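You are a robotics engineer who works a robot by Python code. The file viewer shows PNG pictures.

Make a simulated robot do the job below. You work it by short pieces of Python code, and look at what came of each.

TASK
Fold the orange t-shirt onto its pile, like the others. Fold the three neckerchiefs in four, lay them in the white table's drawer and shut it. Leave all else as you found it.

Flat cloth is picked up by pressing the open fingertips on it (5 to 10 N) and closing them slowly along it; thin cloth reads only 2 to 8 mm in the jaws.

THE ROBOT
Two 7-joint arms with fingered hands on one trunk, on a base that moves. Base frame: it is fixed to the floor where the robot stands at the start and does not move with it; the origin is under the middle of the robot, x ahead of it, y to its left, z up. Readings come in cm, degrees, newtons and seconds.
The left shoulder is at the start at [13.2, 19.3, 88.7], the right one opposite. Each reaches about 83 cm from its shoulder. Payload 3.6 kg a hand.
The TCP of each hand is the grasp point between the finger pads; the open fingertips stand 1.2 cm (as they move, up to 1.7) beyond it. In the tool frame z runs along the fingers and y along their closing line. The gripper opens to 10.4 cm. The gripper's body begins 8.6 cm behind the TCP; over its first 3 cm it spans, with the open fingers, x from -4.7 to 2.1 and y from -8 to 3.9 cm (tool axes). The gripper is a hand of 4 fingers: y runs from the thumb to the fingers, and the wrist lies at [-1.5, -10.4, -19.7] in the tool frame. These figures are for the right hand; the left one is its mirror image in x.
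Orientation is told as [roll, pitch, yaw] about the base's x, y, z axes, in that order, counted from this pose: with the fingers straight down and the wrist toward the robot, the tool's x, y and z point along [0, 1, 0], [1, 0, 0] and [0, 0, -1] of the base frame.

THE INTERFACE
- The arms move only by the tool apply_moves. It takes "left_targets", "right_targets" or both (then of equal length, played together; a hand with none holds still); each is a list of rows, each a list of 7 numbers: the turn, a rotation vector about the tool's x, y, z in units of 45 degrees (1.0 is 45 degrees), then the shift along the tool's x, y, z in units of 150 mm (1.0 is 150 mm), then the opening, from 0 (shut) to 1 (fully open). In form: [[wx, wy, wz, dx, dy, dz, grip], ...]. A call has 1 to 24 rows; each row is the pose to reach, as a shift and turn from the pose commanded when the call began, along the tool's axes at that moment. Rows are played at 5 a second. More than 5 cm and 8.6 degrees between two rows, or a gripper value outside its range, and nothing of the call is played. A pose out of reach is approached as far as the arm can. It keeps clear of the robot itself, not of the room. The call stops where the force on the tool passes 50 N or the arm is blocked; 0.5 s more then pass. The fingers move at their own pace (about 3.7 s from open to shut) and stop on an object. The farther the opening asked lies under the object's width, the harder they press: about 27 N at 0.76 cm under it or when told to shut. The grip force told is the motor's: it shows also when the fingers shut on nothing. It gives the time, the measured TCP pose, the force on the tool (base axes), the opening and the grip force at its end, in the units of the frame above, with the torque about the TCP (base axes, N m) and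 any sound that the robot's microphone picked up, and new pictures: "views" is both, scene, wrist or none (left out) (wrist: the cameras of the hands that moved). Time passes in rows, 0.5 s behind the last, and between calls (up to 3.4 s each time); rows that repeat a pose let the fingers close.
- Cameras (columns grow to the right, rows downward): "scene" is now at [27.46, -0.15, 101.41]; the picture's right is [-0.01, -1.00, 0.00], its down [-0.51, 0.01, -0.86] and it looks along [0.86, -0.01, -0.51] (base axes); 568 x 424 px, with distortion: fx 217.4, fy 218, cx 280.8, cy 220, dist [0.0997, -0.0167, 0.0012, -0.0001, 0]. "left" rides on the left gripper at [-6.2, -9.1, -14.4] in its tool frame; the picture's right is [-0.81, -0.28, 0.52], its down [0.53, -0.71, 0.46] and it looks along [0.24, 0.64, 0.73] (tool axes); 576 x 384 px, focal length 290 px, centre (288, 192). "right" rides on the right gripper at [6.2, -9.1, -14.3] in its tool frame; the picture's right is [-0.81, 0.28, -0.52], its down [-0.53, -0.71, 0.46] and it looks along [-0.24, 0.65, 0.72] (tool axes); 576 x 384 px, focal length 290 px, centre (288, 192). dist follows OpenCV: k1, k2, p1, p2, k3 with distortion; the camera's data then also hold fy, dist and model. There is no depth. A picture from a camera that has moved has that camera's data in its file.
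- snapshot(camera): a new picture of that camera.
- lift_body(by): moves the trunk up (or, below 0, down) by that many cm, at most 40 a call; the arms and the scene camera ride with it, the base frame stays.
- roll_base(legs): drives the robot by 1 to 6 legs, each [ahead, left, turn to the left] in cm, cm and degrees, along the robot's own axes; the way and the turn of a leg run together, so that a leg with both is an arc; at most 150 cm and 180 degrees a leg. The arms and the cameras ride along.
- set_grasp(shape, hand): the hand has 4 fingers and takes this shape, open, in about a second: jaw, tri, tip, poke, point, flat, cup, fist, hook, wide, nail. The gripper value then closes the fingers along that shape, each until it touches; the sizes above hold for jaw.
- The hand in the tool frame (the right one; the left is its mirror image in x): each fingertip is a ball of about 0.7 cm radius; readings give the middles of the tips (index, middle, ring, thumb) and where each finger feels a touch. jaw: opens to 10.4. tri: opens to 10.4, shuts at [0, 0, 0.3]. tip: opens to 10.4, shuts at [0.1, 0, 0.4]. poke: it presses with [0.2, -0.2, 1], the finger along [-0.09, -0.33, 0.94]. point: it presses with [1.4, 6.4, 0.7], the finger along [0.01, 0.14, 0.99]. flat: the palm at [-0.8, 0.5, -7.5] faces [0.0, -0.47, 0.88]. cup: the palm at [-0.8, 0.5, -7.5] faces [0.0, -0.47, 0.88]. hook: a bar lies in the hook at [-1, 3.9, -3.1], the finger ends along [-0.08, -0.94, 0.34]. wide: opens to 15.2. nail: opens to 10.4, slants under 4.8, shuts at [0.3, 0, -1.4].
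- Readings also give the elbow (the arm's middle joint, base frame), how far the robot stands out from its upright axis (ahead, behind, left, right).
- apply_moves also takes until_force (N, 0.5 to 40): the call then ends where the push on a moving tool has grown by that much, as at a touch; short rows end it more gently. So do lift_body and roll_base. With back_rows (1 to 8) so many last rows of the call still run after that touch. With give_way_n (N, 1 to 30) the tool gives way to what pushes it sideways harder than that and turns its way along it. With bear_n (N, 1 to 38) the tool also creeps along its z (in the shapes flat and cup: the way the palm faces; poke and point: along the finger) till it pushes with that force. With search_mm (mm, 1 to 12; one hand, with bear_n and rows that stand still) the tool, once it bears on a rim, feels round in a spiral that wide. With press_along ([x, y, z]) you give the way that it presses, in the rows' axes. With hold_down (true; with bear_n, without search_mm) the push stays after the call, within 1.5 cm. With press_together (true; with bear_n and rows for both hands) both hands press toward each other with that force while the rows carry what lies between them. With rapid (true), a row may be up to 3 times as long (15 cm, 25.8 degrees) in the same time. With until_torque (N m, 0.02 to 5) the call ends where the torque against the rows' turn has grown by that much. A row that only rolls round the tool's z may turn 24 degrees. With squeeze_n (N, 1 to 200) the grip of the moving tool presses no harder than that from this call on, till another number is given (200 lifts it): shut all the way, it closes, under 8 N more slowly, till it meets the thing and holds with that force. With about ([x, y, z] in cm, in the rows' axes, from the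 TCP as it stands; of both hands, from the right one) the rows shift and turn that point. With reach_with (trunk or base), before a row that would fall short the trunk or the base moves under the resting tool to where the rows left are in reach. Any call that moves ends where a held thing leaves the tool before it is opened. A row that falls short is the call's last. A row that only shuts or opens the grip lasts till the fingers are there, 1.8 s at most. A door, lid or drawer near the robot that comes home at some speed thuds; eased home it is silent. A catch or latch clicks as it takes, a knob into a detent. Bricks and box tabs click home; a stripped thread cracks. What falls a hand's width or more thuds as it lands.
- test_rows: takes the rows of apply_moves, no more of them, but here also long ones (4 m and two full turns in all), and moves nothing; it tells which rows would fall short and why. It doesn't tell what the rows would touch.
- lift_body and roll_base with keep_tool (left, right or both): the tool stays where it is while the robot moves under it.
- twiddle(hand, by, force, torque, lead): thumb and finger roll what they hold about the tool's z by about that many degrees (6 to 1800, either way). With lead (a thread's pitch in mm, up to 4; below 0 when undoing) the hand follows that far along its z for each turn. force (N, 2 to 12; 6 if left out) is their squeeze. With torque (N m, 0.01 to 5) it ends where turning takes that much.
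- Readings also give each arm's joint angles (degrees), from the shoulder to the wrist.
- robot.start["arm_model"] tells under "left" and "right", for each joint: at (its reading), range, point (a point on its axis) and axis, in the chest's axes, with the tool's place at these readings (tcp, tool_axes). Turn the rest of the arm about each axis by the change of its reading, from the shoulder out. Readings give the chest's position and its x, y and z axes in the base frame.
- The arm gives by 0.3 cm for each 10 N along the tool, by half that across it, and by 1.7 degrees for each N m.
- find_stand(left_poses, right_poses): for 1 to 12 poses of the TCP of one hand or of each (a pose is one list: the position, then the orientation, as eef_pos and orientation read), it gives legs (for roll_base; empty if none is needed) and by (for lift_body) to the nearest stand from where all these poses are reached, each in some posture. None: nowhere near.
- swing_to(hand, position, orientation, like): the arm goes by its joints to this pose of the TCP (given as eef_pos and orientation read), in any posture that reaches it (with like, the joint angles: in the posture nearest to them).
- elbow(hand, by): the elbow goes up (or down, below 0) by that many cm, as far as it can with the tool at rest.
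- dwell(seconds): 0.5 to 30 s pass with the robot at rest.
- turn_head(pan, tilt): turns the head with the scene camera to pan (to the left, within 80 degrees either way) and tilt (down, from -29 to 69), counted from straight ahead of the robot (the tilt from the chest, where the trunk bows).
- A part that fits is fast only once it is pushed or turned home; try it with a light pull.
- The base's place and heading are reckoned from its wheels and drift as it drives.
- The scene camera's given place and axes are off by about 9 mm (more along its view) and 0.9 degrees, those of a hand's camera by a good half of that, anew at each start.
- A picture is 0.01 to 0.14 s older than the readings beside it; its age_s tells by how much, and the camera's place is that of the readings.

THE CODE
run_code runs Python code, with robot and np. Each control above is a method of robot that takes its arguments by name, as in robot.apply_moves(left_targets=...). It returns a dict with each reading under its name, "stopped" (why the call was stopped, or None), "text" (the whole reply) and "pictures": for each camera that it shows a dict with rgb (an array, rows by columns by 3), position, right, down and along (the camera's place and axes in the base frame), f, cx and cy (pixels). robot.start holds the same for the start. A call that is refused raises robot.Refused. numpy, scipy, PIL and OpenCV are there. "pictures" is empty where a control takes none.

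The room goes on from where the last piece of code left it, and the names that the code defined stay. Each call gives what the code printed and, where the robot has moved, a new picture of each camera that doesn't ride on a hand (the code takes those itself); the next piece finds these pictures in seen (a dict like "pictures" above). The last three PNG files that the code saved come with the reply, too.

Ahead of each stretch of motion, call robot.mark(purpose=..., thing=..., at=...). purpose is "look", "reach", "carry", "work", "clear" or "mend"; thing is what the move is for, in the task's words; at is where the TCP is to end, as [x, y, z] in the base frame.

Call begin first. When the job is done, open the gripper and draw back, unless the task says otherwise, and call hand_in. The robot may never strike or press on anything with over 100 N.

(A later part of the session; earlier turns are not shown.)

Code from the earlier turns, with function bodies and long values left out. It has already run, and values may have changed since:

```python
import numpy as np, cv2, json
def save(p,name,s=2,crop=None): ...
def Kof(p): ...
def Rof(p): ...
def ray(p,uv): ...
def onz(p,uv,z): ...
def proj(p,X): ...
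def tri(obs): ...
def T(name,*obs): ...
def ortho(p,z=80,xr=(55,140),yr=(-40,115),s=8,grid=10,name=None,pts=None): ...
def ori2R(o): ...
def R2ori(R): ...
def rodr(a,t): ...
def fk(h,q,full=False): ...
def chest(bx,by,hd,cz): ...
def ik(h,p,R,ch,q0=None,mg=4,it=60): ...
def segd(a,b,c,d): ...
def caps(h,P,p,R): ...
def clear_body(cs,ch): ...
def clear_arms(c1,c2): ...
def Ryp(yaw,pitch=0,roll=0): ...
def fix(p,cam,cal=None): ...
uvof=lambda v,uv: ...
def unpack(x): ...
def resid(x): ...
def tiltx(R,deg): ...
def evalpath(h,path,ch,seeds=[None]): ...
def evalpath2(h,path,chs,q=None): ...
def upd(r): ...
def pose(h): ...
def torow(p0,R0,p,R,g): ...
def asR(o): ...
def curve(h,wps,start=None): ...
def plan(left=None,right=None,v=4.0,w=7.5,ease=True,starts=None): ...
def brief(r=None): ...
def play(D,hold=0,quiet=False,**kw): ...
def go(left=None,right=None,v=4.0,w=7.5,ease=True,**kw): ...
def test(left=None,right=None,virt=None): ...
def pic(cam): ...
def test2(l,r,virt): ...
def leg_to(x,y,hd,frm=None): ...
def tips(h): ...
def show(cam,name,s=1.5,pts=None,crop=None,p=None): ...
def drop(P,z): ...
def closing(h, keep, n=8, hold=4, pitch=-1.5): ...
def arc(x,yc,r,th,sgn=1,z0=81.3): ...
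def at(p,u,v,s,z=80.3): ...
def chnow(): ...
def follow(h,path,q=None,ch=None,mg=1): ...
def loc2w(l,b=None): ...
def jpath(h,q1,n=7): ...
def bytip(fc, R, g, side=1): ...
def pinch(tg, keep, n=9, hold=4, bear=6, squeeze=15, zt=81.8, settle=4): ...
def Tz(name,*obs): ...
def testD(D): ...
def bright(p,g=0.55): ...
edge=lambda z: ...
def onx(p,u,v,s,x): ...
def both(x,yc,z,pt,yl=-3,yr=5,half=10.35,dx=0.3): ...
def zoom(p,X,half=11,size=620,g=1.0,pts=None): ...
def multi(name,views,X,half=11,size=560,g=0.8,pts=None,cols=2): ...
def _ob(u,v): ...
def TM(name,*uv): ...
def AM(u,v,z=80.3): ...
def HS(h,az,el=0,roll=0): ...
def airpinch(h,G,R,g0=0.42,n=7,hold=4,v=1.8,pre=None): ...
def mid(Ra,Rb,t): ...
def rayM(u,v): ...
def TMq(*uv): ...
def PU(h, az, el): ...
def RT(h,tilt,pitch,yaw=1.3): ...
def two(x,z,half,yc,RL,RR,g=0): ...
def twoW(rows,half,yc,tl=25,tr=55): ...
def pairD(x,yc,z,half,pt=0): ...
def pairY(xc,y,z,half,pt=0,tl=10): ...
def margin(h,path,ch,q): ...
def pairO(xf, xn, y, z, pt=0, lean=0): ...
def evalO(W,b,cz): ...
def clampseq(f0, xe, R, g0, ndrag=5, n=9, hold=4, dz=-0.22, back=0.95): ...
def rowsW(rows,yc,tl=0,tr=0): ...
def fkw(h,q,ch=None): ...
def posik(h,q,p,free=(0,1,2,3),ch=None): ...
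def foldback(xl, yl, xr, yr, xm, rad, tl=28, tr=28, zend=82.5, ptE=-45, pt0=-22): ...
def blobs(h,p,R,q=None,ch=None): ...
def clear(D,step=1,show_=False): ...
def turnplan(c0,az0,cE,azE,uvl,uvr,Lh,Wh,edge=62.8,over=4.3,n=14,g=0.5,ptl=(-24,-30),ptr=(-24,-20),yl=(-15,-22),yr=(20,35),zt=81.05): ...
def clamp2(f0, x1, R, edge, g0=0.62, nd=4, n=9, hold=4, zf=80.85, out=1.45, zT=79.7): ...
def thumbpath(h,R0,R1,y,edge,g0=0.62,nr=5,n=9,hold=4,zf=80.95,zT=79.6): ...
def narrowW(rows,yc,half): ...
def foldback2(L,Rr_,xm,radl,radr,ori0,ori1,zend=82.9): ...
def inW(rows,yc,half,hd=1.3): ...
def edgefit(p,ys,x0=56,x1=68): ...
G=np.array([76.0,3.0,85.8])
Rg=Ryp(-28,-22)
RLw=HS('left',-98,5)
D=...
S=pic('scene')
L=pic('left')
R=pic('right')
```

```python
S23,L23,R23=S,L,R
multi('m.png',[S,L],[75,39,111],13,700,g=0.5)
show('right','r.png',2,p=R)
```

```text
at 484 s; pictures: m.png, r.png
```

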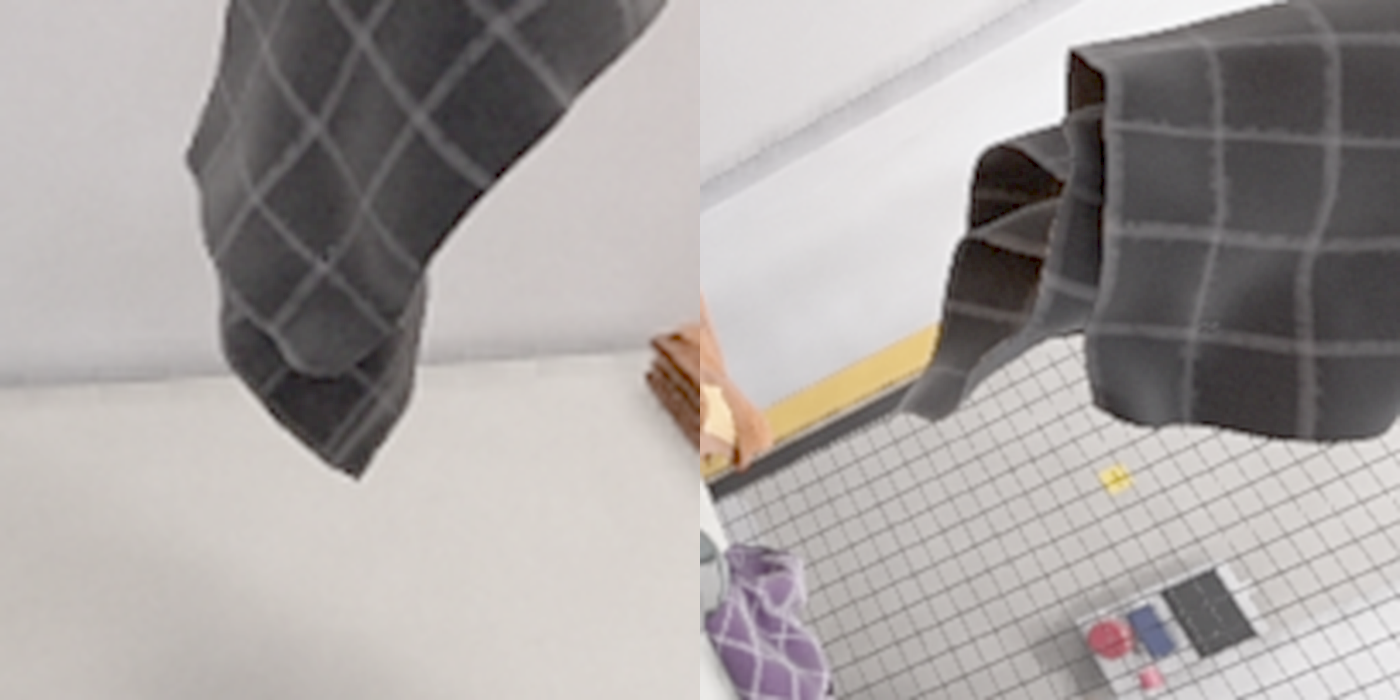

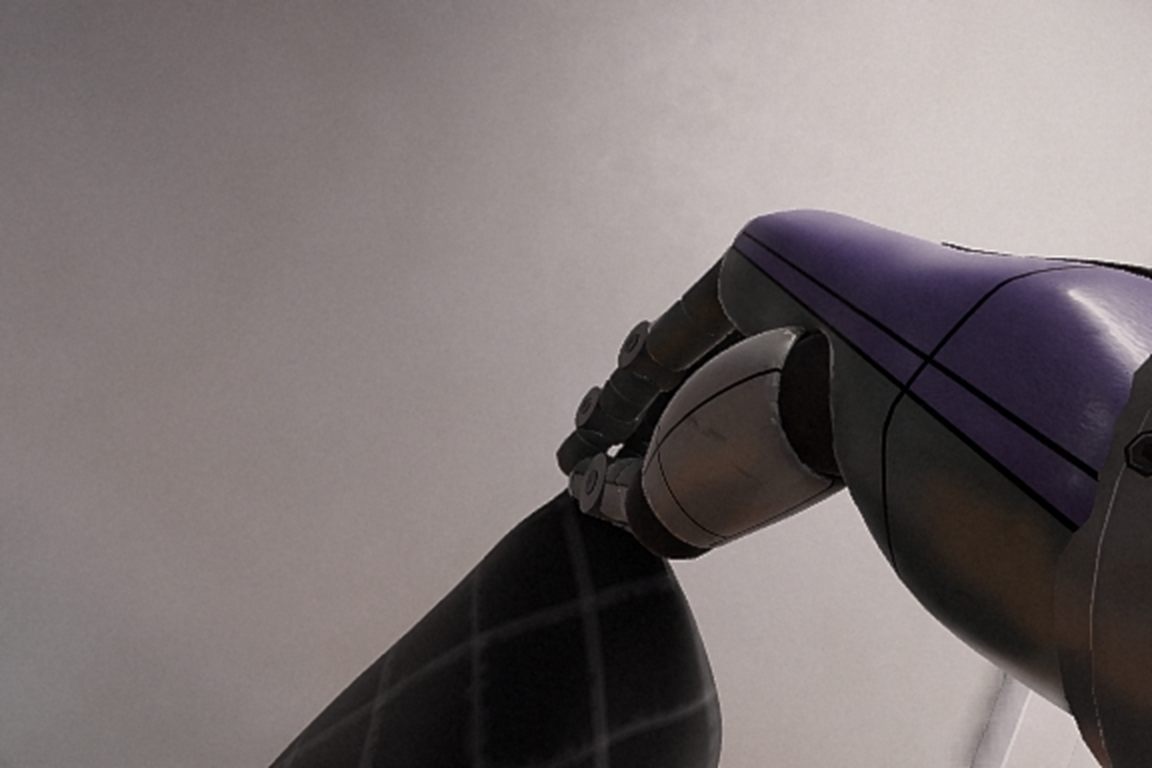

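```python
TM('tip',(358,480),(900,410))
TM('left hem line',(262,395),(935,305))
TM('left hem line b',(300,432),(935,305))
TM('left hem bend',(225,345),(965,237))
TM('near x1',(323,267),(1195,338))
TM('near x2',(257,202),(1218,237))
TM('near hem x',(275,330),(1100,330))
TM('near hem x2',(392,330),(1188,420))
TM('near corner',(330,375),(1120,415))
TM('near x3',(313,130),(1315,243))
multi('m.png',[S,L],[76,37.5,105],6,700,g=0.45)
```

```text
tip [ 75.58  38.64 105.22] [0.14 0.14]
left hem line [ 77.33  42.41 108.26] [0.03 0.03]
left hem line b [ 77.27  41.09 107.52] [0.9 0.9]
left hem bend [ 78.42  43.83 110.12] [0.03 0.03]
near x1 [ 73.14  40.49 115.11] [0.23 0.23]
near x2 [ 75.09  42.64 116.92] [0.15 0.15]
near hem x [ 74.23  42.13 112.43] [0.12 0.12]
near hem x2 [ 71.23  38.38 113.67] [0.06 0.06]
near corner [ 71.93  40.39 111.68] [0.08 0.08]
near x3 [ 74.06  40.81 119.63] [0.14 0.14]
at 484 s; pictures: m.png
```

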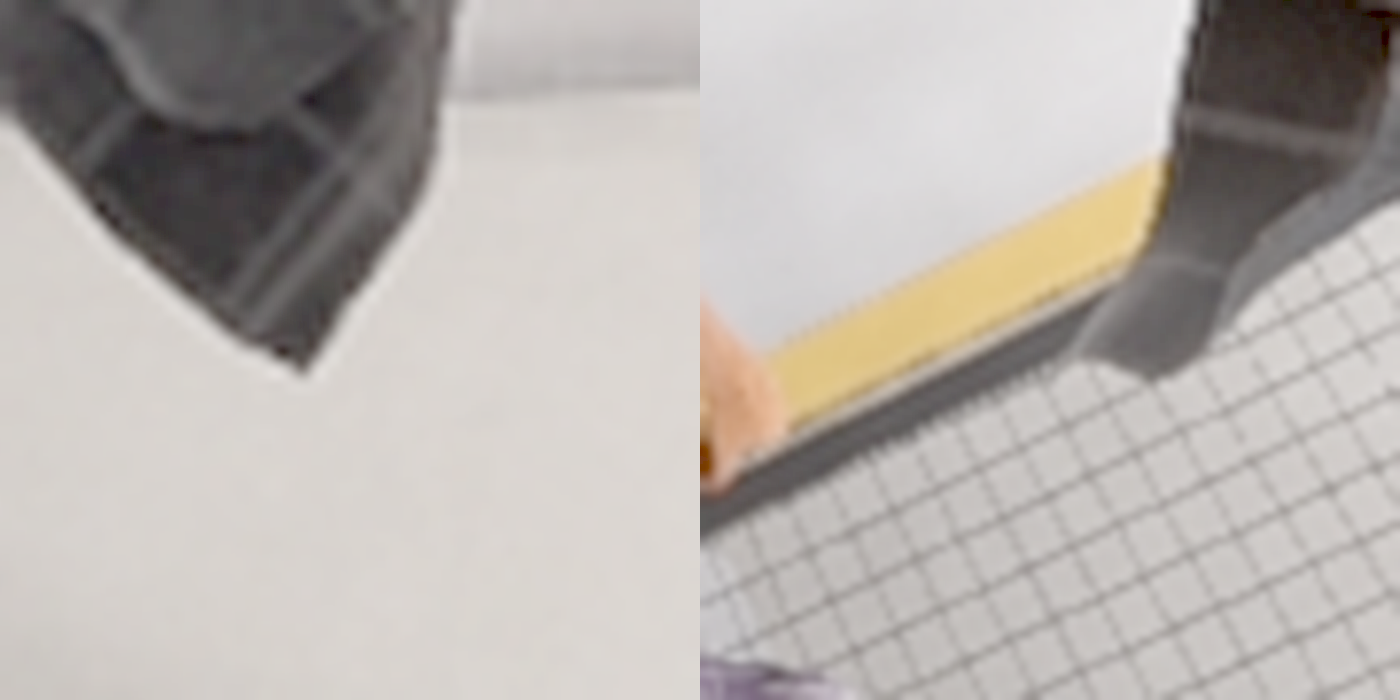

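```python
TM('curl tip',(245,330),(1160,378))
TM('curl tip b',(255,325),(1190,362))
TM('fold bottom',(308,375),(1075,360))
TM('line1 at hem',(222,315),(1150,258))
TM('line1 at hem b',(222,315),(1135,270))
TM('line2 at hem',(80,170),(1180,120))
TM('curl hem up',(365,170),(1255,240))
TM('curl hem up b',(365,170),(1230,290))
S=pic('scene'); L=pic('left')
multi('m.png',[S23,L23,S,L],[75.5,39.5,107],5,600,g=0.45)
```

```text
curl tip [ 74.51  39.82 106.48] [0.14 0.14]
curl tip b [ 74.45  39.7  106.83] [0.06 0.06]
fold bottom [ 75.53  38.58 105.18] [0.11 0.11]
line1 at hem [ 75.82  40.17 106.73] [0.47 0.47]
line1 at hem b [ 75.84  40.13 106.56] [0.33 0.33]
line2 at hem [ 77.08  42.4  108.49] [0.03 0.03]
curl hem up [ 76.29  37.61 108.71] [0.08 0.08]
curl hem up b [ 75.99  37.55 108.35] [0.38 0.38]
at 487 s; pictures: m.png
```

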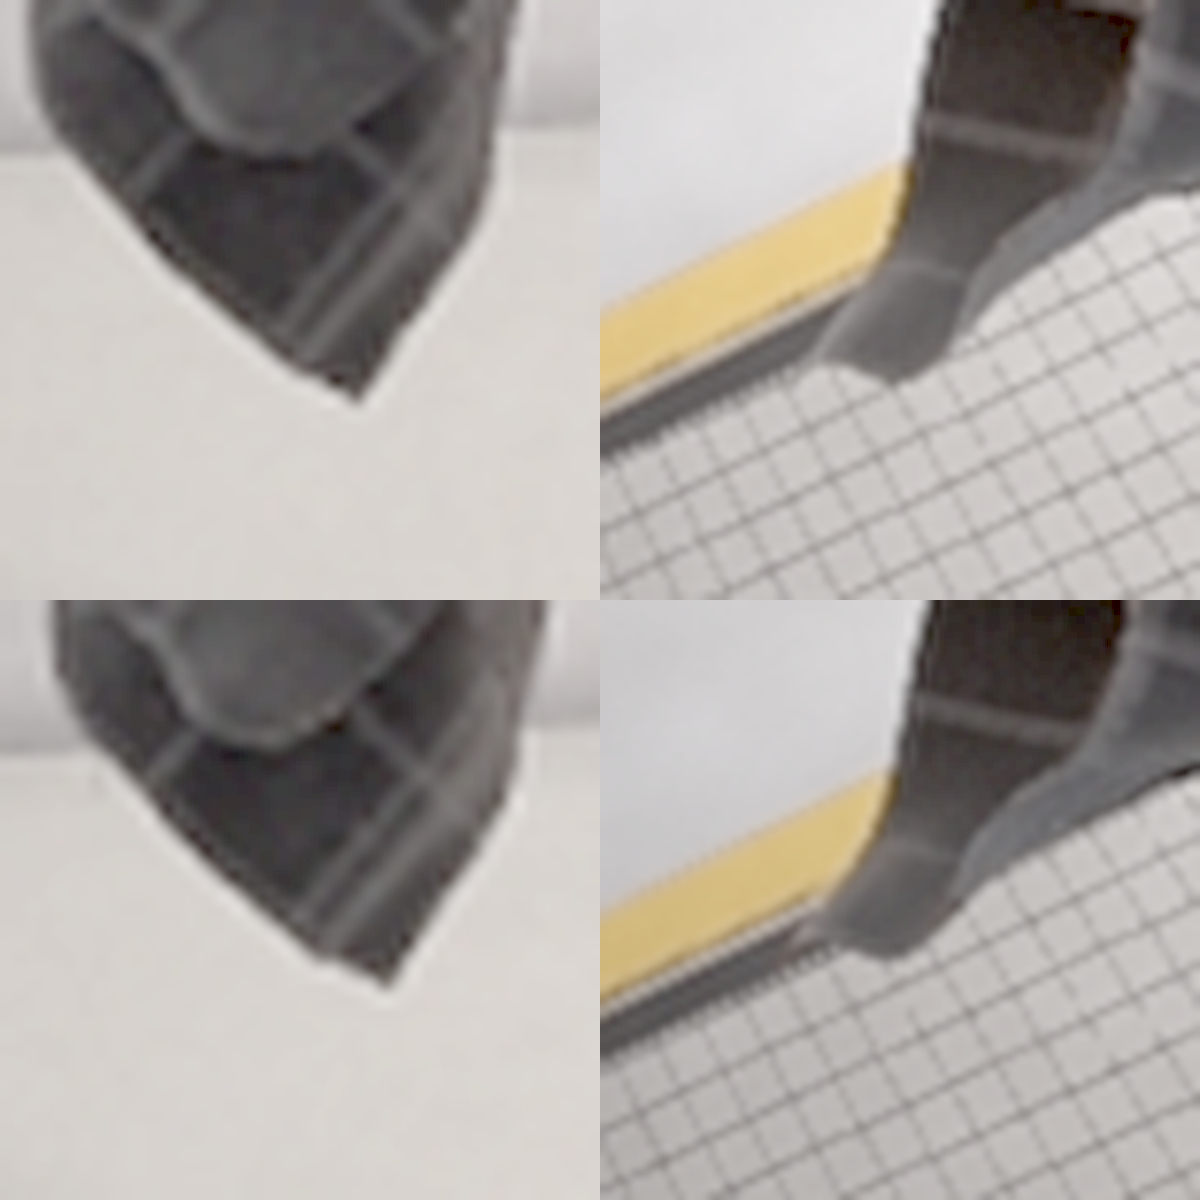

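```python
G=np.array([72.7,40.4,112.9]);Rg=HS('left',-105,27)
robot.mark(purpose='reach',thing='grey neckerchief corner',at=G.tolist())
pre=G-Rg[:,2]*7-Rg[:,1]*0.8
D=plan(left=[(pre,Rg,0.33)],v=3)
if testD(D): r=play(D,hold=1)
S=pic('scene'); L=pic('left')
multi('m.png',[S,L],[74,41,112],8,700,g=0.45,pts=[G]+list(tips('left')))
```

```text
['every row is in reach']
t 489.1 stop: None base [15.41, 47.1, 2.4] chest [20.8, 47.31, 118.45]
  l [73.54, 46.6, 109.68] [-116.7, -0.1, -14.8] F [1.0, -1.9, 2.1] w 3.49 0.1 q [59.2, 9.0, -16.9, 81.1, 118.7, -47.8, 23.9]
  r [76.06, 37.98, 137.94] [0.0, -60.0, 10.0] F [1.3, 0.2, -1.2] w 0.48 14.9 q [101.3, 14.2, -17.2, 113.4, 12.7, -84.2, 21.6]
   > left joints allow a turn about the tool's z of: [70.0, -110.0]
at 489 s; pictures: scene, m.png
```

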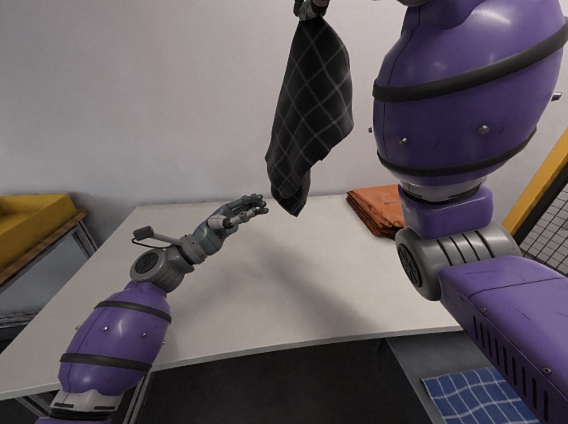

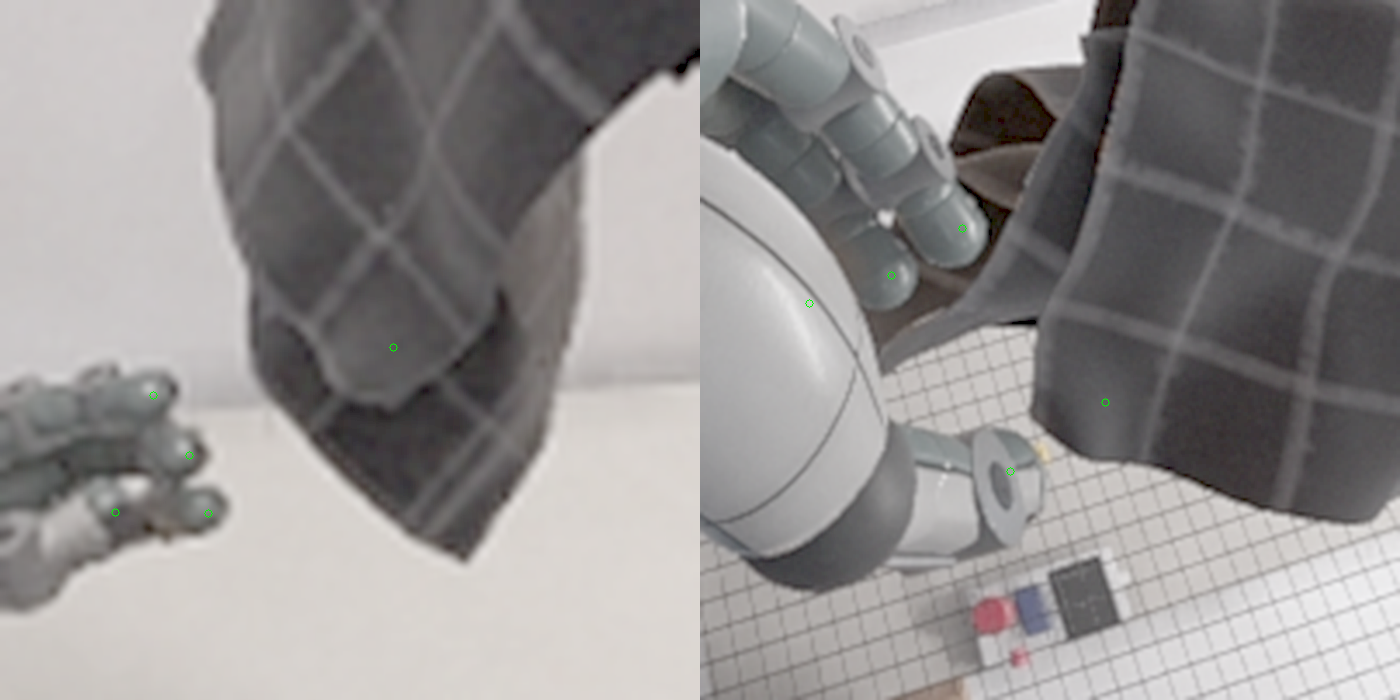

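```python
a=TM('x1',(383,238),(1178,345))
b=TM('hem1 x',(312,328),(1048,305))
c=TM('hem2 x',(465,332),(1148,458))
d=TM('corner',(385,408),(1035,412))
TM('hem1 x2',(237,200),(1105,168))
TM('x2',(288,130),(1240,212))
print(tips('left').round(1))
```

```text
x1 [ 73.49  40.54 115.11] [0.11 0.11]
hem1 x [ 74.96  42.01 112.28] [0.15 0.15]
hem2 x [ 71.39  38.98 113.73] [0.06 0.06]
corner [ 72.94  40.53 111.25] [0. 0.]
hem1 x2 [ 77.29  43.52 114.49] [0.33 0.33]
x2 [ 75.56  42.52 117.04] [0.02 0.02]
[[ 75.8  45.9 110.4]
 [ 75.6  45.1 108.9]
 [ 75.6  44.7 107.1]
 [ 71.1  46.9 109.9]]
at 489 s; pictures: none, as the robot has not moved
```

```python
G=np.array([73.2,40.6,112.95]);Rg=HS('left',-113,31)
robot.mark(purpose='reach',thing='grey neckerchief corner',at=G.tolist())
D=plan(left=[(G-Rg[:,2]*2.6-Rg[:,1]*0.3-[0,0,0.6],mid(pose('left')[1],Rg,0.6),0.33),(G,Rg,0.33)],v=1.8)
D['left']+=[(G,Rg,0.33*max(0,1-(i+1)/6)) for i in range(10)]
r=play(D,squeeze_n=15);print(r['left_fingertips'])
S=pic('scene'); L=pic('left')
multi('m.png',[S,L],[74,41,112],8,700,g=0.45)
```

```text
t 493.5 stop: None base [15.41, 47.1, 2.4] chest [20.8, 47.32, 118.45]
  l [73.28, 40.64, 112.97] [-121.1, 0.4, -23.2] F [1.4, -1.7, 1.9] w 1.11 15.4 q [65.2, 1.8, -20.2, 74.9, 119.7, -49.8, 26.5]
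  r [76.07, 37.99, 137.94] [0.0, -60.0, 10.0] F [1.0, 0.0, -1.3] w 0.48 14.6 q [101.3, 14.2, -17.2, 113.4, 12.7, -84.2, 21.5]
   > left_mean force: [1.29, -1.7, 1.87]
   > right_mean force: [1.14, -0.1, -1.34]
   > left joints allow a turn about the tool's z of: [60.0, -90.0]
[[-0.49, 1.16, 0.21], [1.15, 1.08, 0.33], [2.8, 0.79, 0.07], [-0.04, -0.26, -0.03]]
at 494 s; pictures: scene, m.png
```

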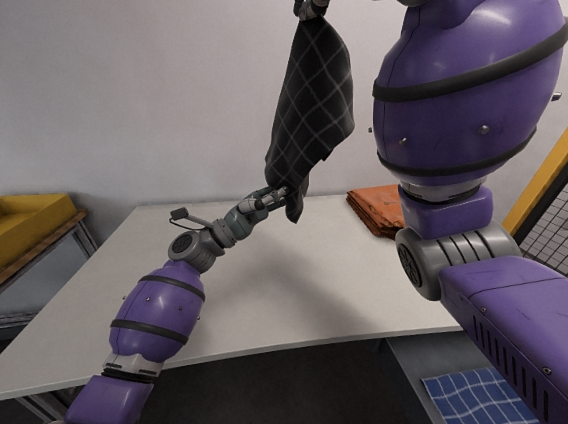

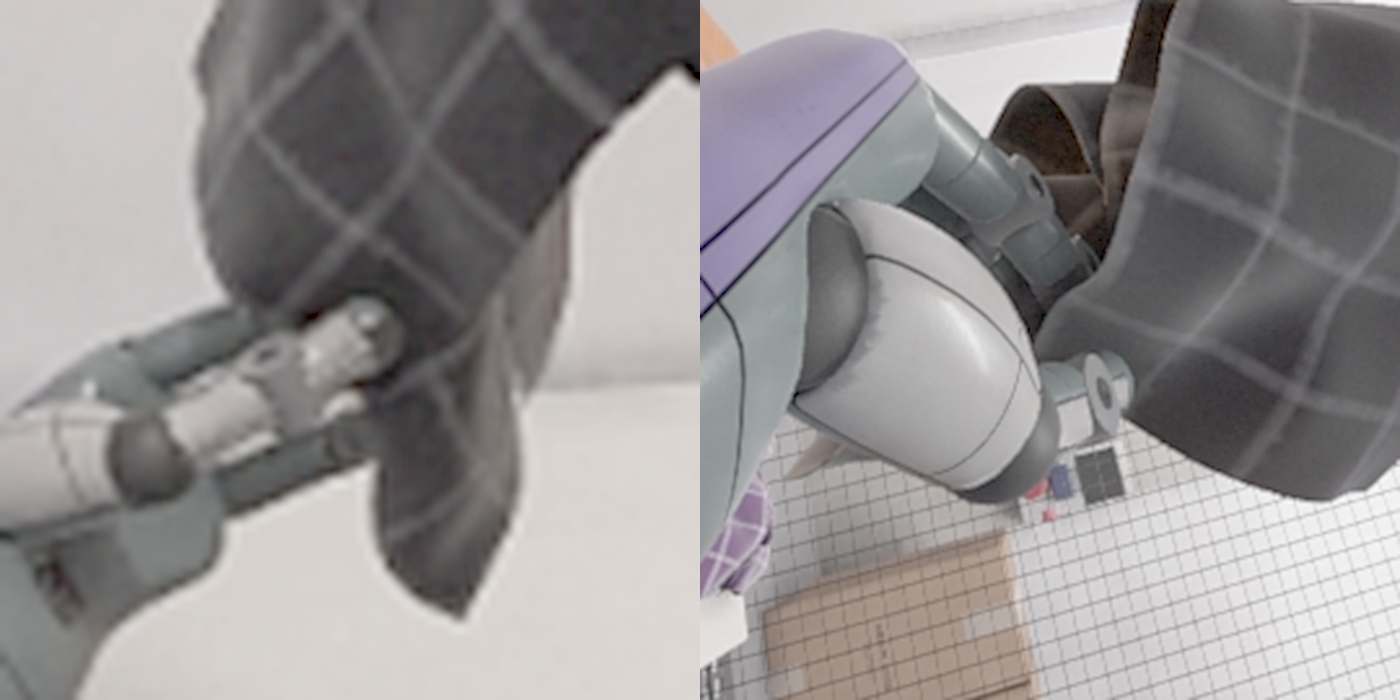

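```python
robot.mark(purpose='carry',thing='grey neckerchief',at=[75,52,144])
R0=pose('left')[1];R1=Ryp(-18,-62);Rr0=pose('right')[1];Rr1=RT('right',25,-55,15)
Wl=[([73.5,49,120],mid(R0,R1,0.3),0),([74.5,53,132],mid(R0,R1,0.65),0),([75,52,144],R1,0)]
Wr=[([76,34,134],mid(Rr0,Rr1,0.3),0),([75.5,32,129],mid(Rr0,Rr1,0.65),0),([75,35,126.5],Rr1,0)]
D=plan(Wl,Wr,v=3,w=7.8);print(len(D['left']),clear(D,2))
print([round(np.linalg.norm(a[0]-b[0]),1) for a,b in zip(D['left'],D['right'])])
follow('left',[(x[0].round(1),x[1]) for x in D['left'][::4]+[D['left'][-1]]]);testD(D)
```

```text
19 [(np.float64(17.4), 2, 10), (np.float64(17.3), 0, 2), (np.float64(16.4), 0, 2), (np.float64(16.3), 0, 2), (np.float64(17.1), 0, 0), (np.float64(17.5), 0, 0), (np.float64(18.1), 0, 0), (np.float64(18.7), 2, 0), (np.float64(18.5), 2, 0), (np.float64(18.2), 2, 1)]
[np.float64(24.6), np.float64(23.4), np.float64(22.5), np.float64(21.8), np.float64(21.2), np.float64(20.6), np.float64(20.1), np.float64(19.9), np.float64(20.0), np.float64(20.3), np.float64(20.7), np.float64(21.2), np.float64(21.5), np.float64(22.0), np.float64(22.5), np.float64(23.0), np.float64(23.6), np.float64(24.1), np.float64(24.4)]
l [ 73.3  41.6 113.5] [ 66.   4. -20.  77. 118. -49.  27.] e0.0 elb [43. 69. 95.]
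l [ 73.4  48.1 118.6] [ 72.  22. -24.  94. 102. -41.  37.] e0.0 elb [44. 78. 99.]
l [ 74.   51.7 125.6] [ 87.  35. -30. 103.  79. -40.  52.] e0.0 elb [ 45.  84. 106.]
l [ 74.6  53.  133.5] [105.  36. -36. 106.  56. -51.  57.] e0.0 elb [ 47.  85. 114.]
l [ 74.9  52.6 141.1] [121.  31. -45. 104.  39. -63.  52.] e0.0 elb [ 49.  82. 121.]
l [ 75.  52. 144.] [127.  28. -48. 102.  33. -66.  48.] e0.0 elb [ 49.  81. 124.]
['every row is in reach']
at 494 s; pictures: scene
```

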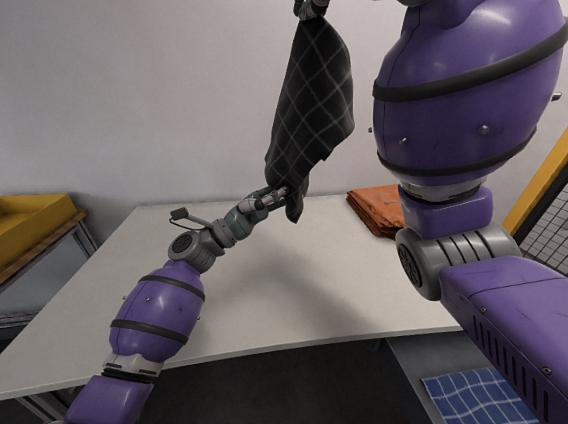

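```python
r=play(D,quiet=True);print(r['stopped'],r['left_width'])
if not r['stopped']:
    robot.mark(purpose='reach',thing='grey neckerchief second corner',at=[71,29,99])
    p,R_=pose('right');Rw=HS('right',92,10)
    D=plan(right=[([73,27,116],mid(R_,Rw,0.45),0.42),([71,29,99],Rw,0.42)],v=3.5,w=7.8)
    D['right']=[(p,R_,0.12),(p,R_,0.25)]+[(a,b,0.42) for a,b,c in D['right']]
    if testD(D): r=play(D,hold=2)
S=pic('scene'); L=pic('left');R=pic('right')
show('scene','s.png',2,p=S); show('right','r.png',2,p=R);show('left','l.png',2,p=L)
```

```text
None 1.11
['every row is in reach']
t 503.8 stop: None base [15.41, 47.1, 2.4] chest [20.79, 47.33, 118.49]
  l [74.82, 52.09, 143.94] [-0.2, -62.2, -17.5] F [-1.1, -1.6, 1.6] w 1.11 15.4 q [125.7, 27.7, -47.1, 102.7, 31.6, -66.6, 47.5]
  r [71.06, 29.12, 98.94] [100.3, 0.0, 2.2] F [-0.9, -3.3, -1.0] w 4.3 0.0 q [44.2, 13.3, 22.4, 84.2, 100.3, -74.8, 19.3]
   > left_mean force: [-1.23, -1.41, 1.54]
   > right_mean force: [-0.92, -3.11, -1.5]
   > right joints allow a turn about the tool's z of: [120.0, -70.0]
at 504 s; pictures: scene, s.png, r.png, l.png
```

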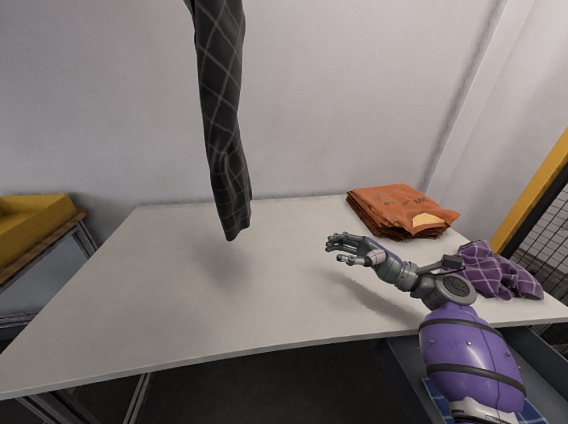

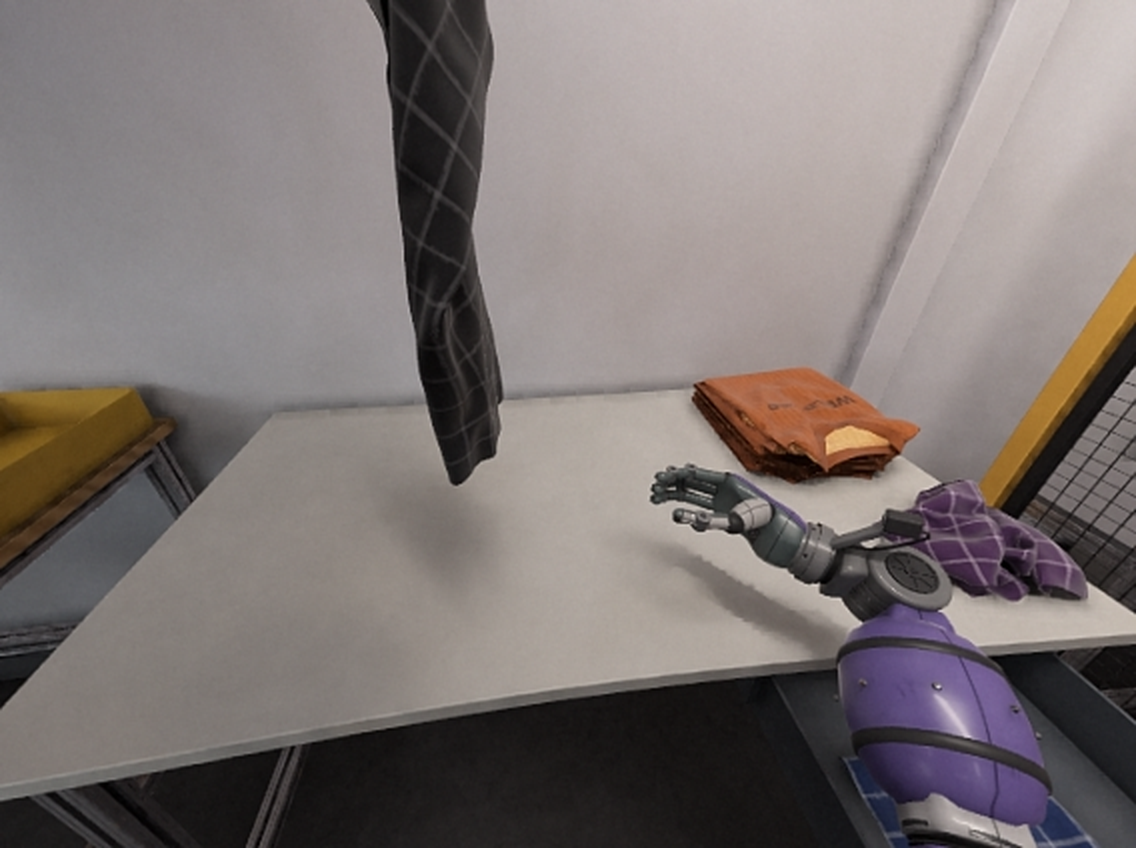

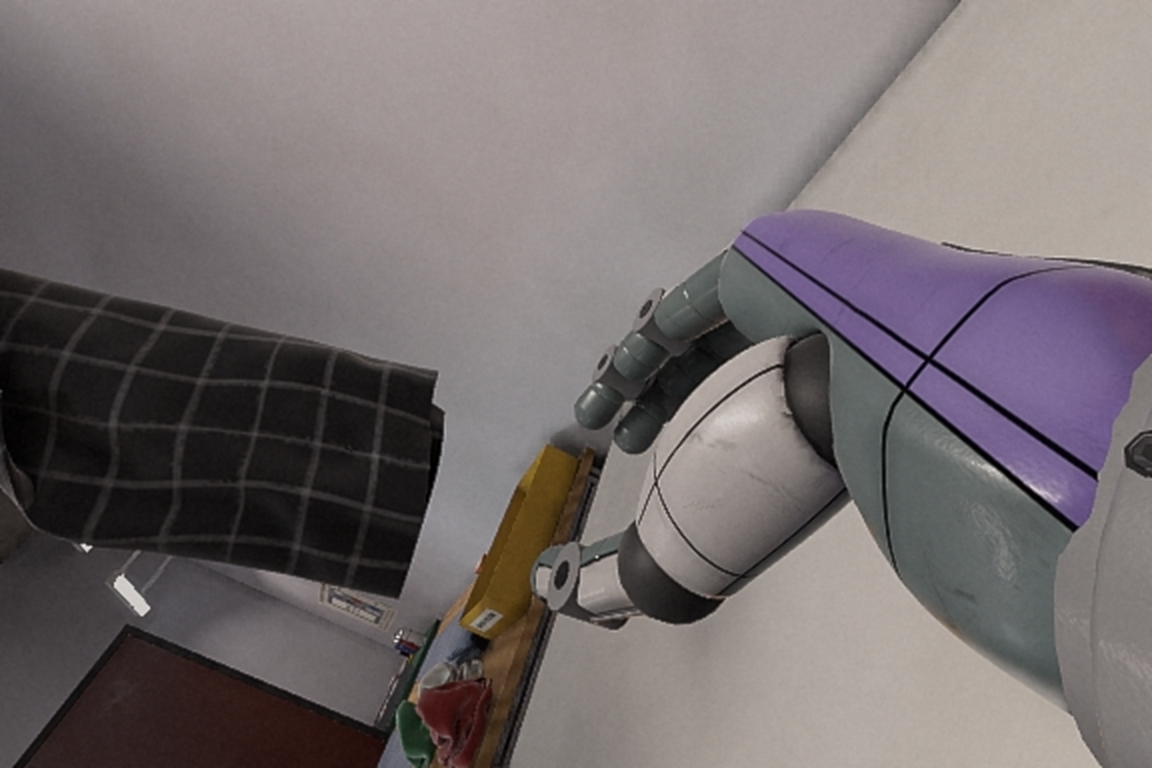

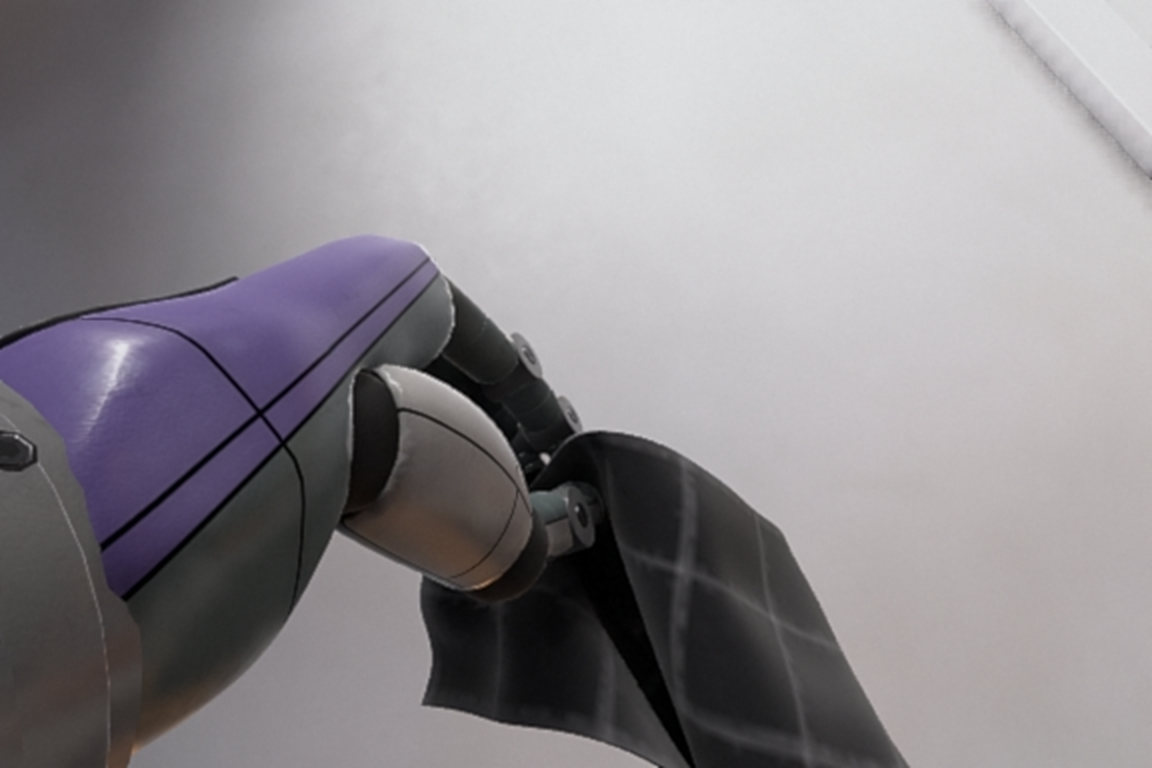

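```python
S24,L24,R24=S,L,R
S=pic('scene'); L=pic('left');R=pic('right')
multi('m2.png',[S,R],[76,51,122],24,800,g=0.45)
multi('m3.png',[L,L24],[76,52,140],11,700,g=0.45)
multi('m.png',[S,R],[76,51,109],12,750,g=0.45)
```

```text
at 507 s; pictures: m2.png, m3.png, m.png
```

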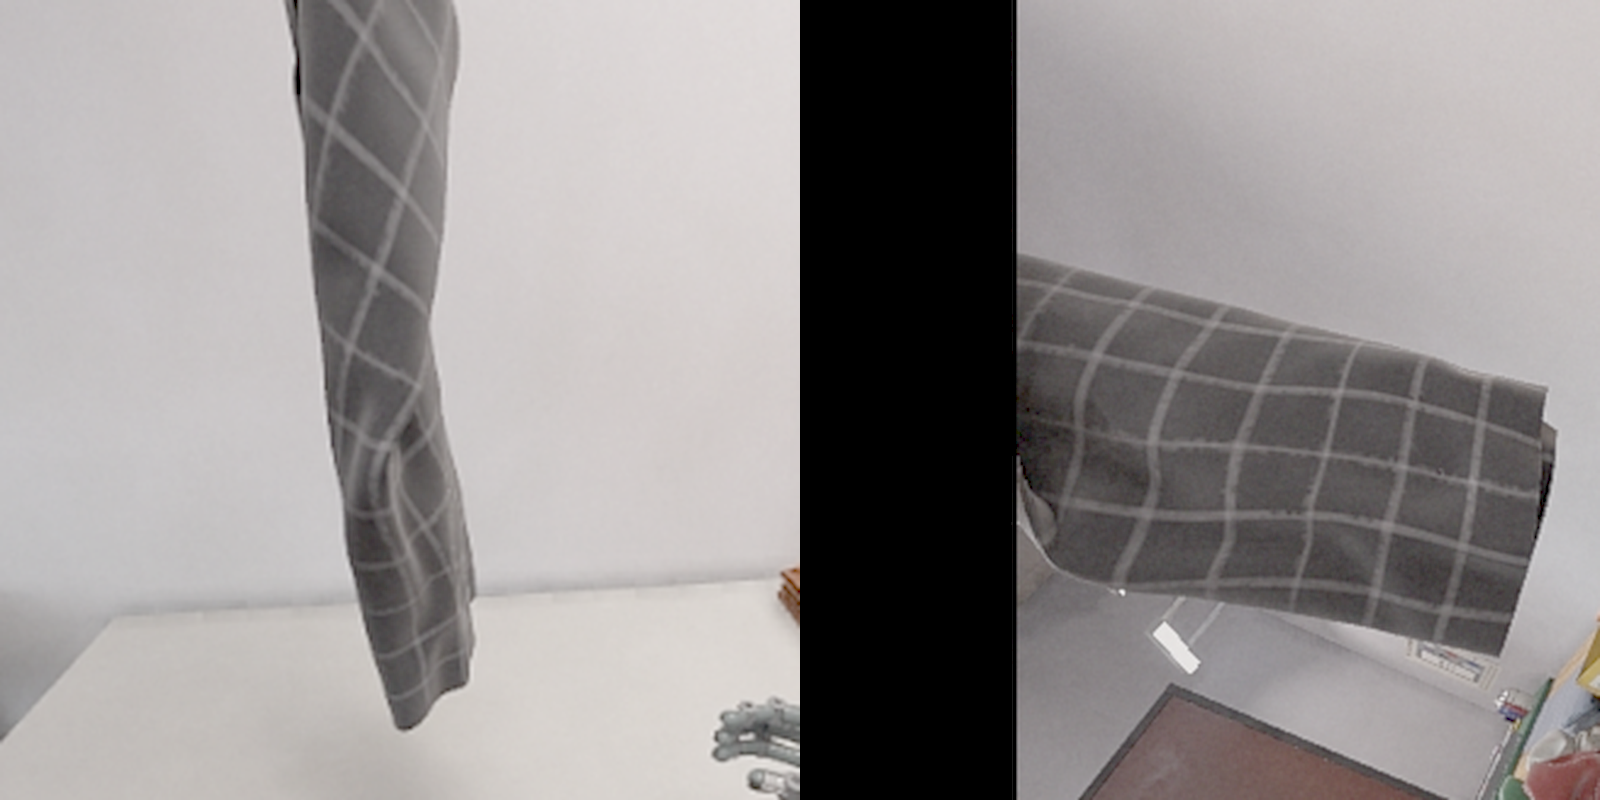

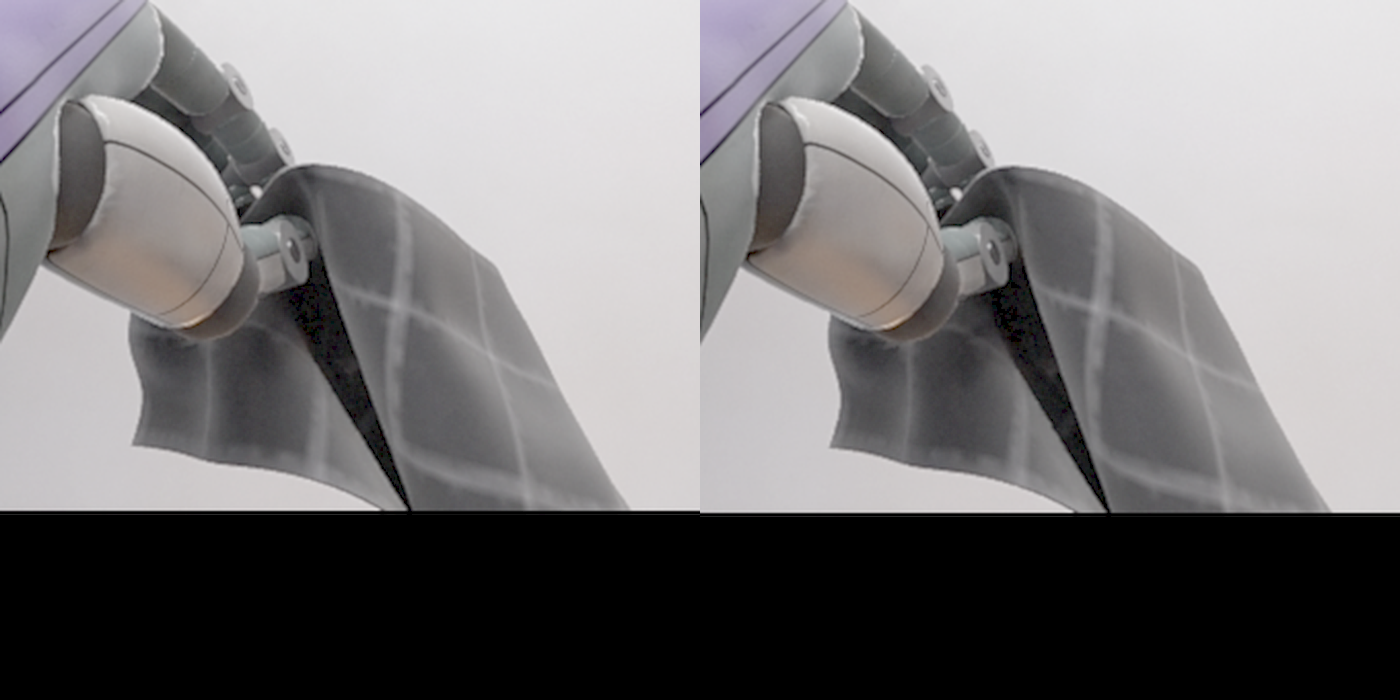

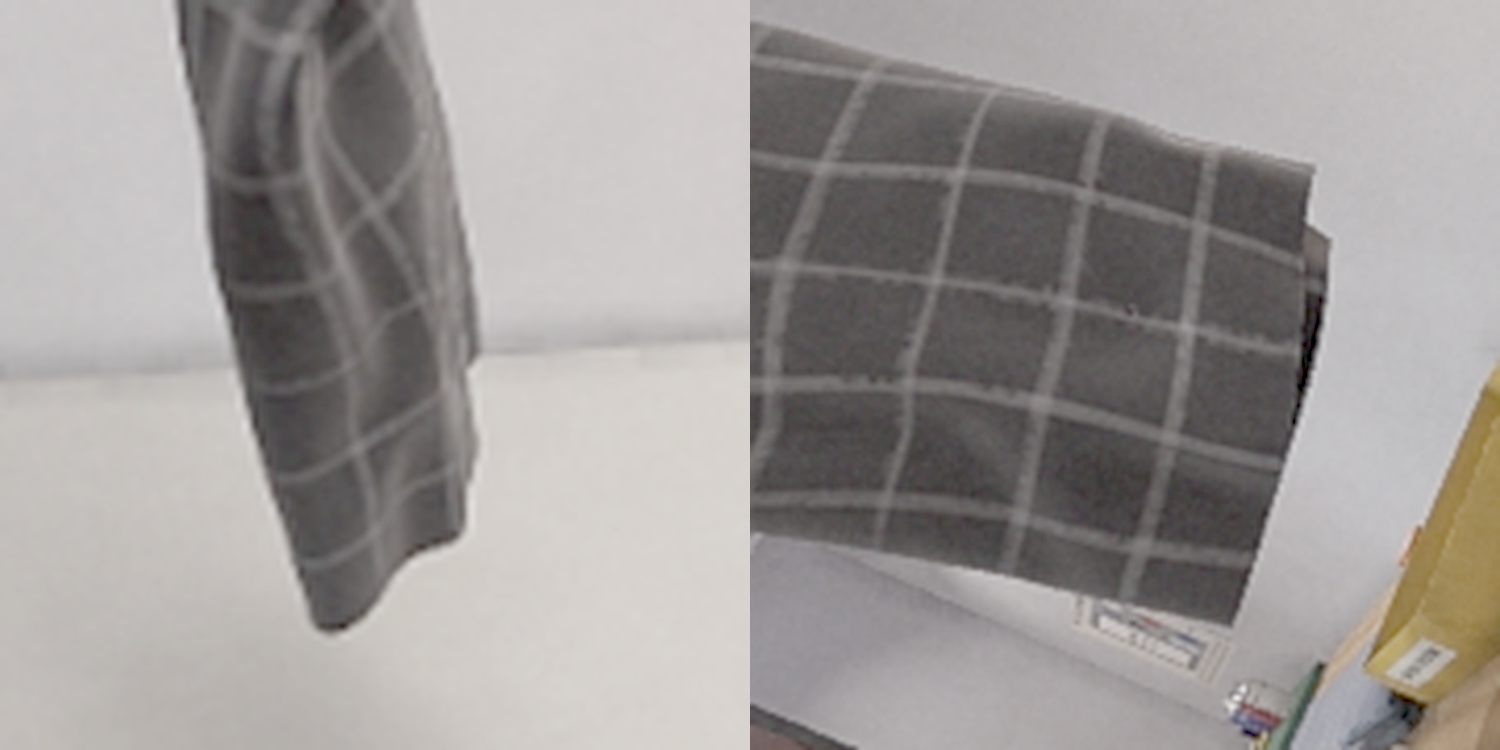

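```python
T('near bottom',(S,458,485,2),(R,400,595,2));T('bulge',(S,437,335,2),(R,35,525,2))
def rayp(p,u,v,s=2):
    d=np.array(p['along'])+(u/s-p['cx'])/p['f']*np.array(p['right'])+(v/s-p['cy'])/p['f']*np.array(p['down']);return np.array(p['position']),d
for nm,(u,v) in dict(B=(422,705),h1a=(497,722),h1b=(607,738),h3=(424,585),x=(500,612)).items():
    o,d=rayp(L,u,v);print(nm,[(o+d*t).round(1).tolist() for t in(16,18,20)])
B0=np.array([76.5,58.5,141.5]);Rg=PU('right',18,75)
pre=B0-Rg[:,2]*9+[0,1.5,0]
D=plan(right=[([62,43,108],mid(pose('right')[1],Rg,0.45),0.42),([65,58,122],mid(pose('right')[1],Rg,0.85),0.42),(pre,Rg,0.42)],v=3.8,w=7.8)
D['left']=[(*pose('left'),0)]*len(D['right'])
print(len(D['right']),clear(D,2));follow('right',[(x[0].round(1),x[1]) for x in D['right'][::4]+[D['right'][-1]]]+[(B0,Rg)]);testD({'right':D['right']})
print(clear({'left':D['left'][:1],'right':[(B0,Rg,0)]}))
```

```text
near bottom [ 71.51  52.75 102.54] [0.22 0.22]
bulge [ 66.83  51.34 120.65] [0.76 0.76]
B [[73.8, 58.3, 141.0], [76.0, 59.2, 140.8], [78.1, 60.1, 140.5]]
h1a [[74.1, 56.7, 139.6], [76.3, 57.4, 139.2], [78.4, 58.1, 138.8]]
h1b [[74.4, 54.3, 137.8], [76.6, 54.7, 137.2], [78.8, 55.1, 136.5]]
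h3 [[73.1, 56.7, 143.8], [75.2, 57.4, 143.9], [77.2, 58.1, 144.0]]
x [[73.4, 55.2, 142.2], [75.5, 55.7, 142.1], [77.6, 56.2, 142.0]]
16 [(np.float64(44.7), 2, 0), (np.float64(39.9), 8, 2), (np.float64(34.2), 8, 2), (np.float64(27.3), 11, 2), (np.float64(20.5), 10, 2), (np.float64(14.2), 10, 2), (np.float64(10.5), 11, 2), (np.float64(7.8), 3, 2)]
r [69.8 30.3 99.6] [ 41.  11.  23.  89. 101. -73.  23.] e0.0 elb [34. 21. 89.]
r [ 62.3  40.7 106.3] [ 25. -10.  15. 116.  97. -60.  43.] e0.0 elb [25. 33. 87.]
r [ 62.9  52.4 115. ] [ 23. -22. -12. 120.  86. -32.  55.] e0.0 elb [24. 40. 89.]
r [ 67.8  58.8 126.4] [ 51. -15. -36. 107. 113.  17.  48.] e0.0 elb [37. 39. 91.]
r [ 74.3  59.3 132.8] [ 67. -22. -29.  93. 115.  19.  54.] e0.0 elb [43. 42. 97.]
r [ 76.5  58.5 141.5] [ 84. -19. -27.  87. 132.  27.  46.] e0.0 elb [ 48.  41. 104.]
['every row is in reach']
[(np.float64(1.1), 3, 3)]
at 507 s; pictures: scene
```

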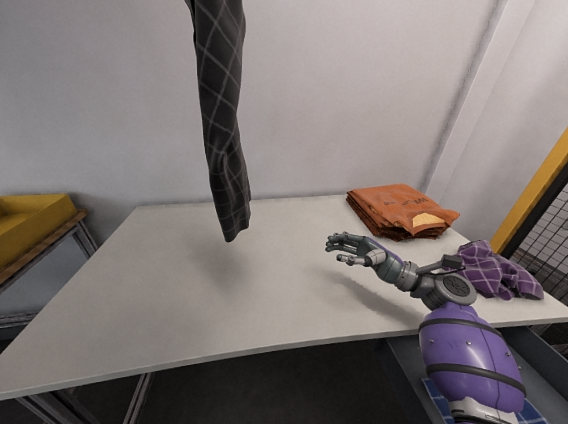

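```python
pl,Rl=pose('left');dl=np.array([3.5,-11,-4.]);B0=np.array([76.0,57.8,141.3])+dl;Rg=PU('right',-3,82)
pre=B0-Rg[:,2]*8+[0,1.5,0]
Rr0=pose('right')[1]
D=plan(left=[(pl+dl*np.array([0.8,0.3,0.3]),Rl,0),(pl+dl*np.array([1,0.85,0.85]),Rl,0),(pl+dl,Rl,0)],right=[([63,39,107],mid(Rr0,Rg,0.45),0.42),([67,49,119],mid(Rr0,Rg,0.88),0.42),(pre,Rg,0.42)],v=3.2,w=7.5)
print(len(D['right']),clear(D,2));follow('right',[(x[0].round(1),x[1]) for x in D['right'][::4]+[D['right'][-1]]]+[(B0,Rg)])
print(clear({'left':D['left'][-1:],'right':[(B0,Rg,0)]}))
robot.mark(purpose='mend',thing='grey neckerchief free corner',at=B0.tolist())
if testD(D): r=play(D,hold=2)
S=pic('scene'); L=pic('left');R=pic('right')
show('scene','s.png',2,p=S); show('right','r.png',2,p=R);show('left','l.png',2,p=L)
```

```text
17 [(np.float64(44.8), 2, 0), (np.float64(40.1), 8, 2), (np.float64(34.5), 8, 0), (np.float64(27.4), 11, 2), (np.float64(19.9), 11, 2), (np.float64(13.2), 11, 2), (np.float64(10.0), 11, 2), (np.float64(9.6), 3, 2), (np.float64(7.6), 3, 2)]
r [69.9 30.  99.5] [ 42.  11.  23.  88. 101. -74.  21.] e0.0 elb [34. 22. 89.]
r [ 63.3  37.4 105.5] [ 27. -12.  21. 111. 104. -61.  32.] e0.0 elb [26. 34. 87.]
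r [ 64.5  45.9 113.4] [ 24. -22.  -3. 113. 116. -32.  21.] e0.0 elb [24. 40. 89.]
r [ 70.   49.  122.9] [ 42. -22. -15. 106. 163. -11. -17.] e1.6 elb [33. 41. 91.]
r [ 78.4  48.4 129.4] [ 62. -22.  -7.  91. 163.  -8. -10.] e3.3 elb [42. 41. 96.]
r [ 78.4  48.4 129.4] [ 62. -22.  -7.  91. 163.  -8. -10.] e3.3 elb [42. 41. 96.]
r [ 79.5  46.8 137.3] [ 76. -20. -13.  86.  83.  18.  75.] e0.0 elb [ 46.  40. 100.]
[(np.float64(2.4), 3, 2)]
["right hand would fall short: row 11, 12, 13, 14, 15, 16, 17 (row 11: the arm would meet the robot's body; short by 0.7 cm and 2.0 degrees; another posture of the arm reaches the last pose; with reach_with the robot looks for a place from which the rows are in reach)"]
at 507 s; pictures: scene, s.png, r.png, l.png
```

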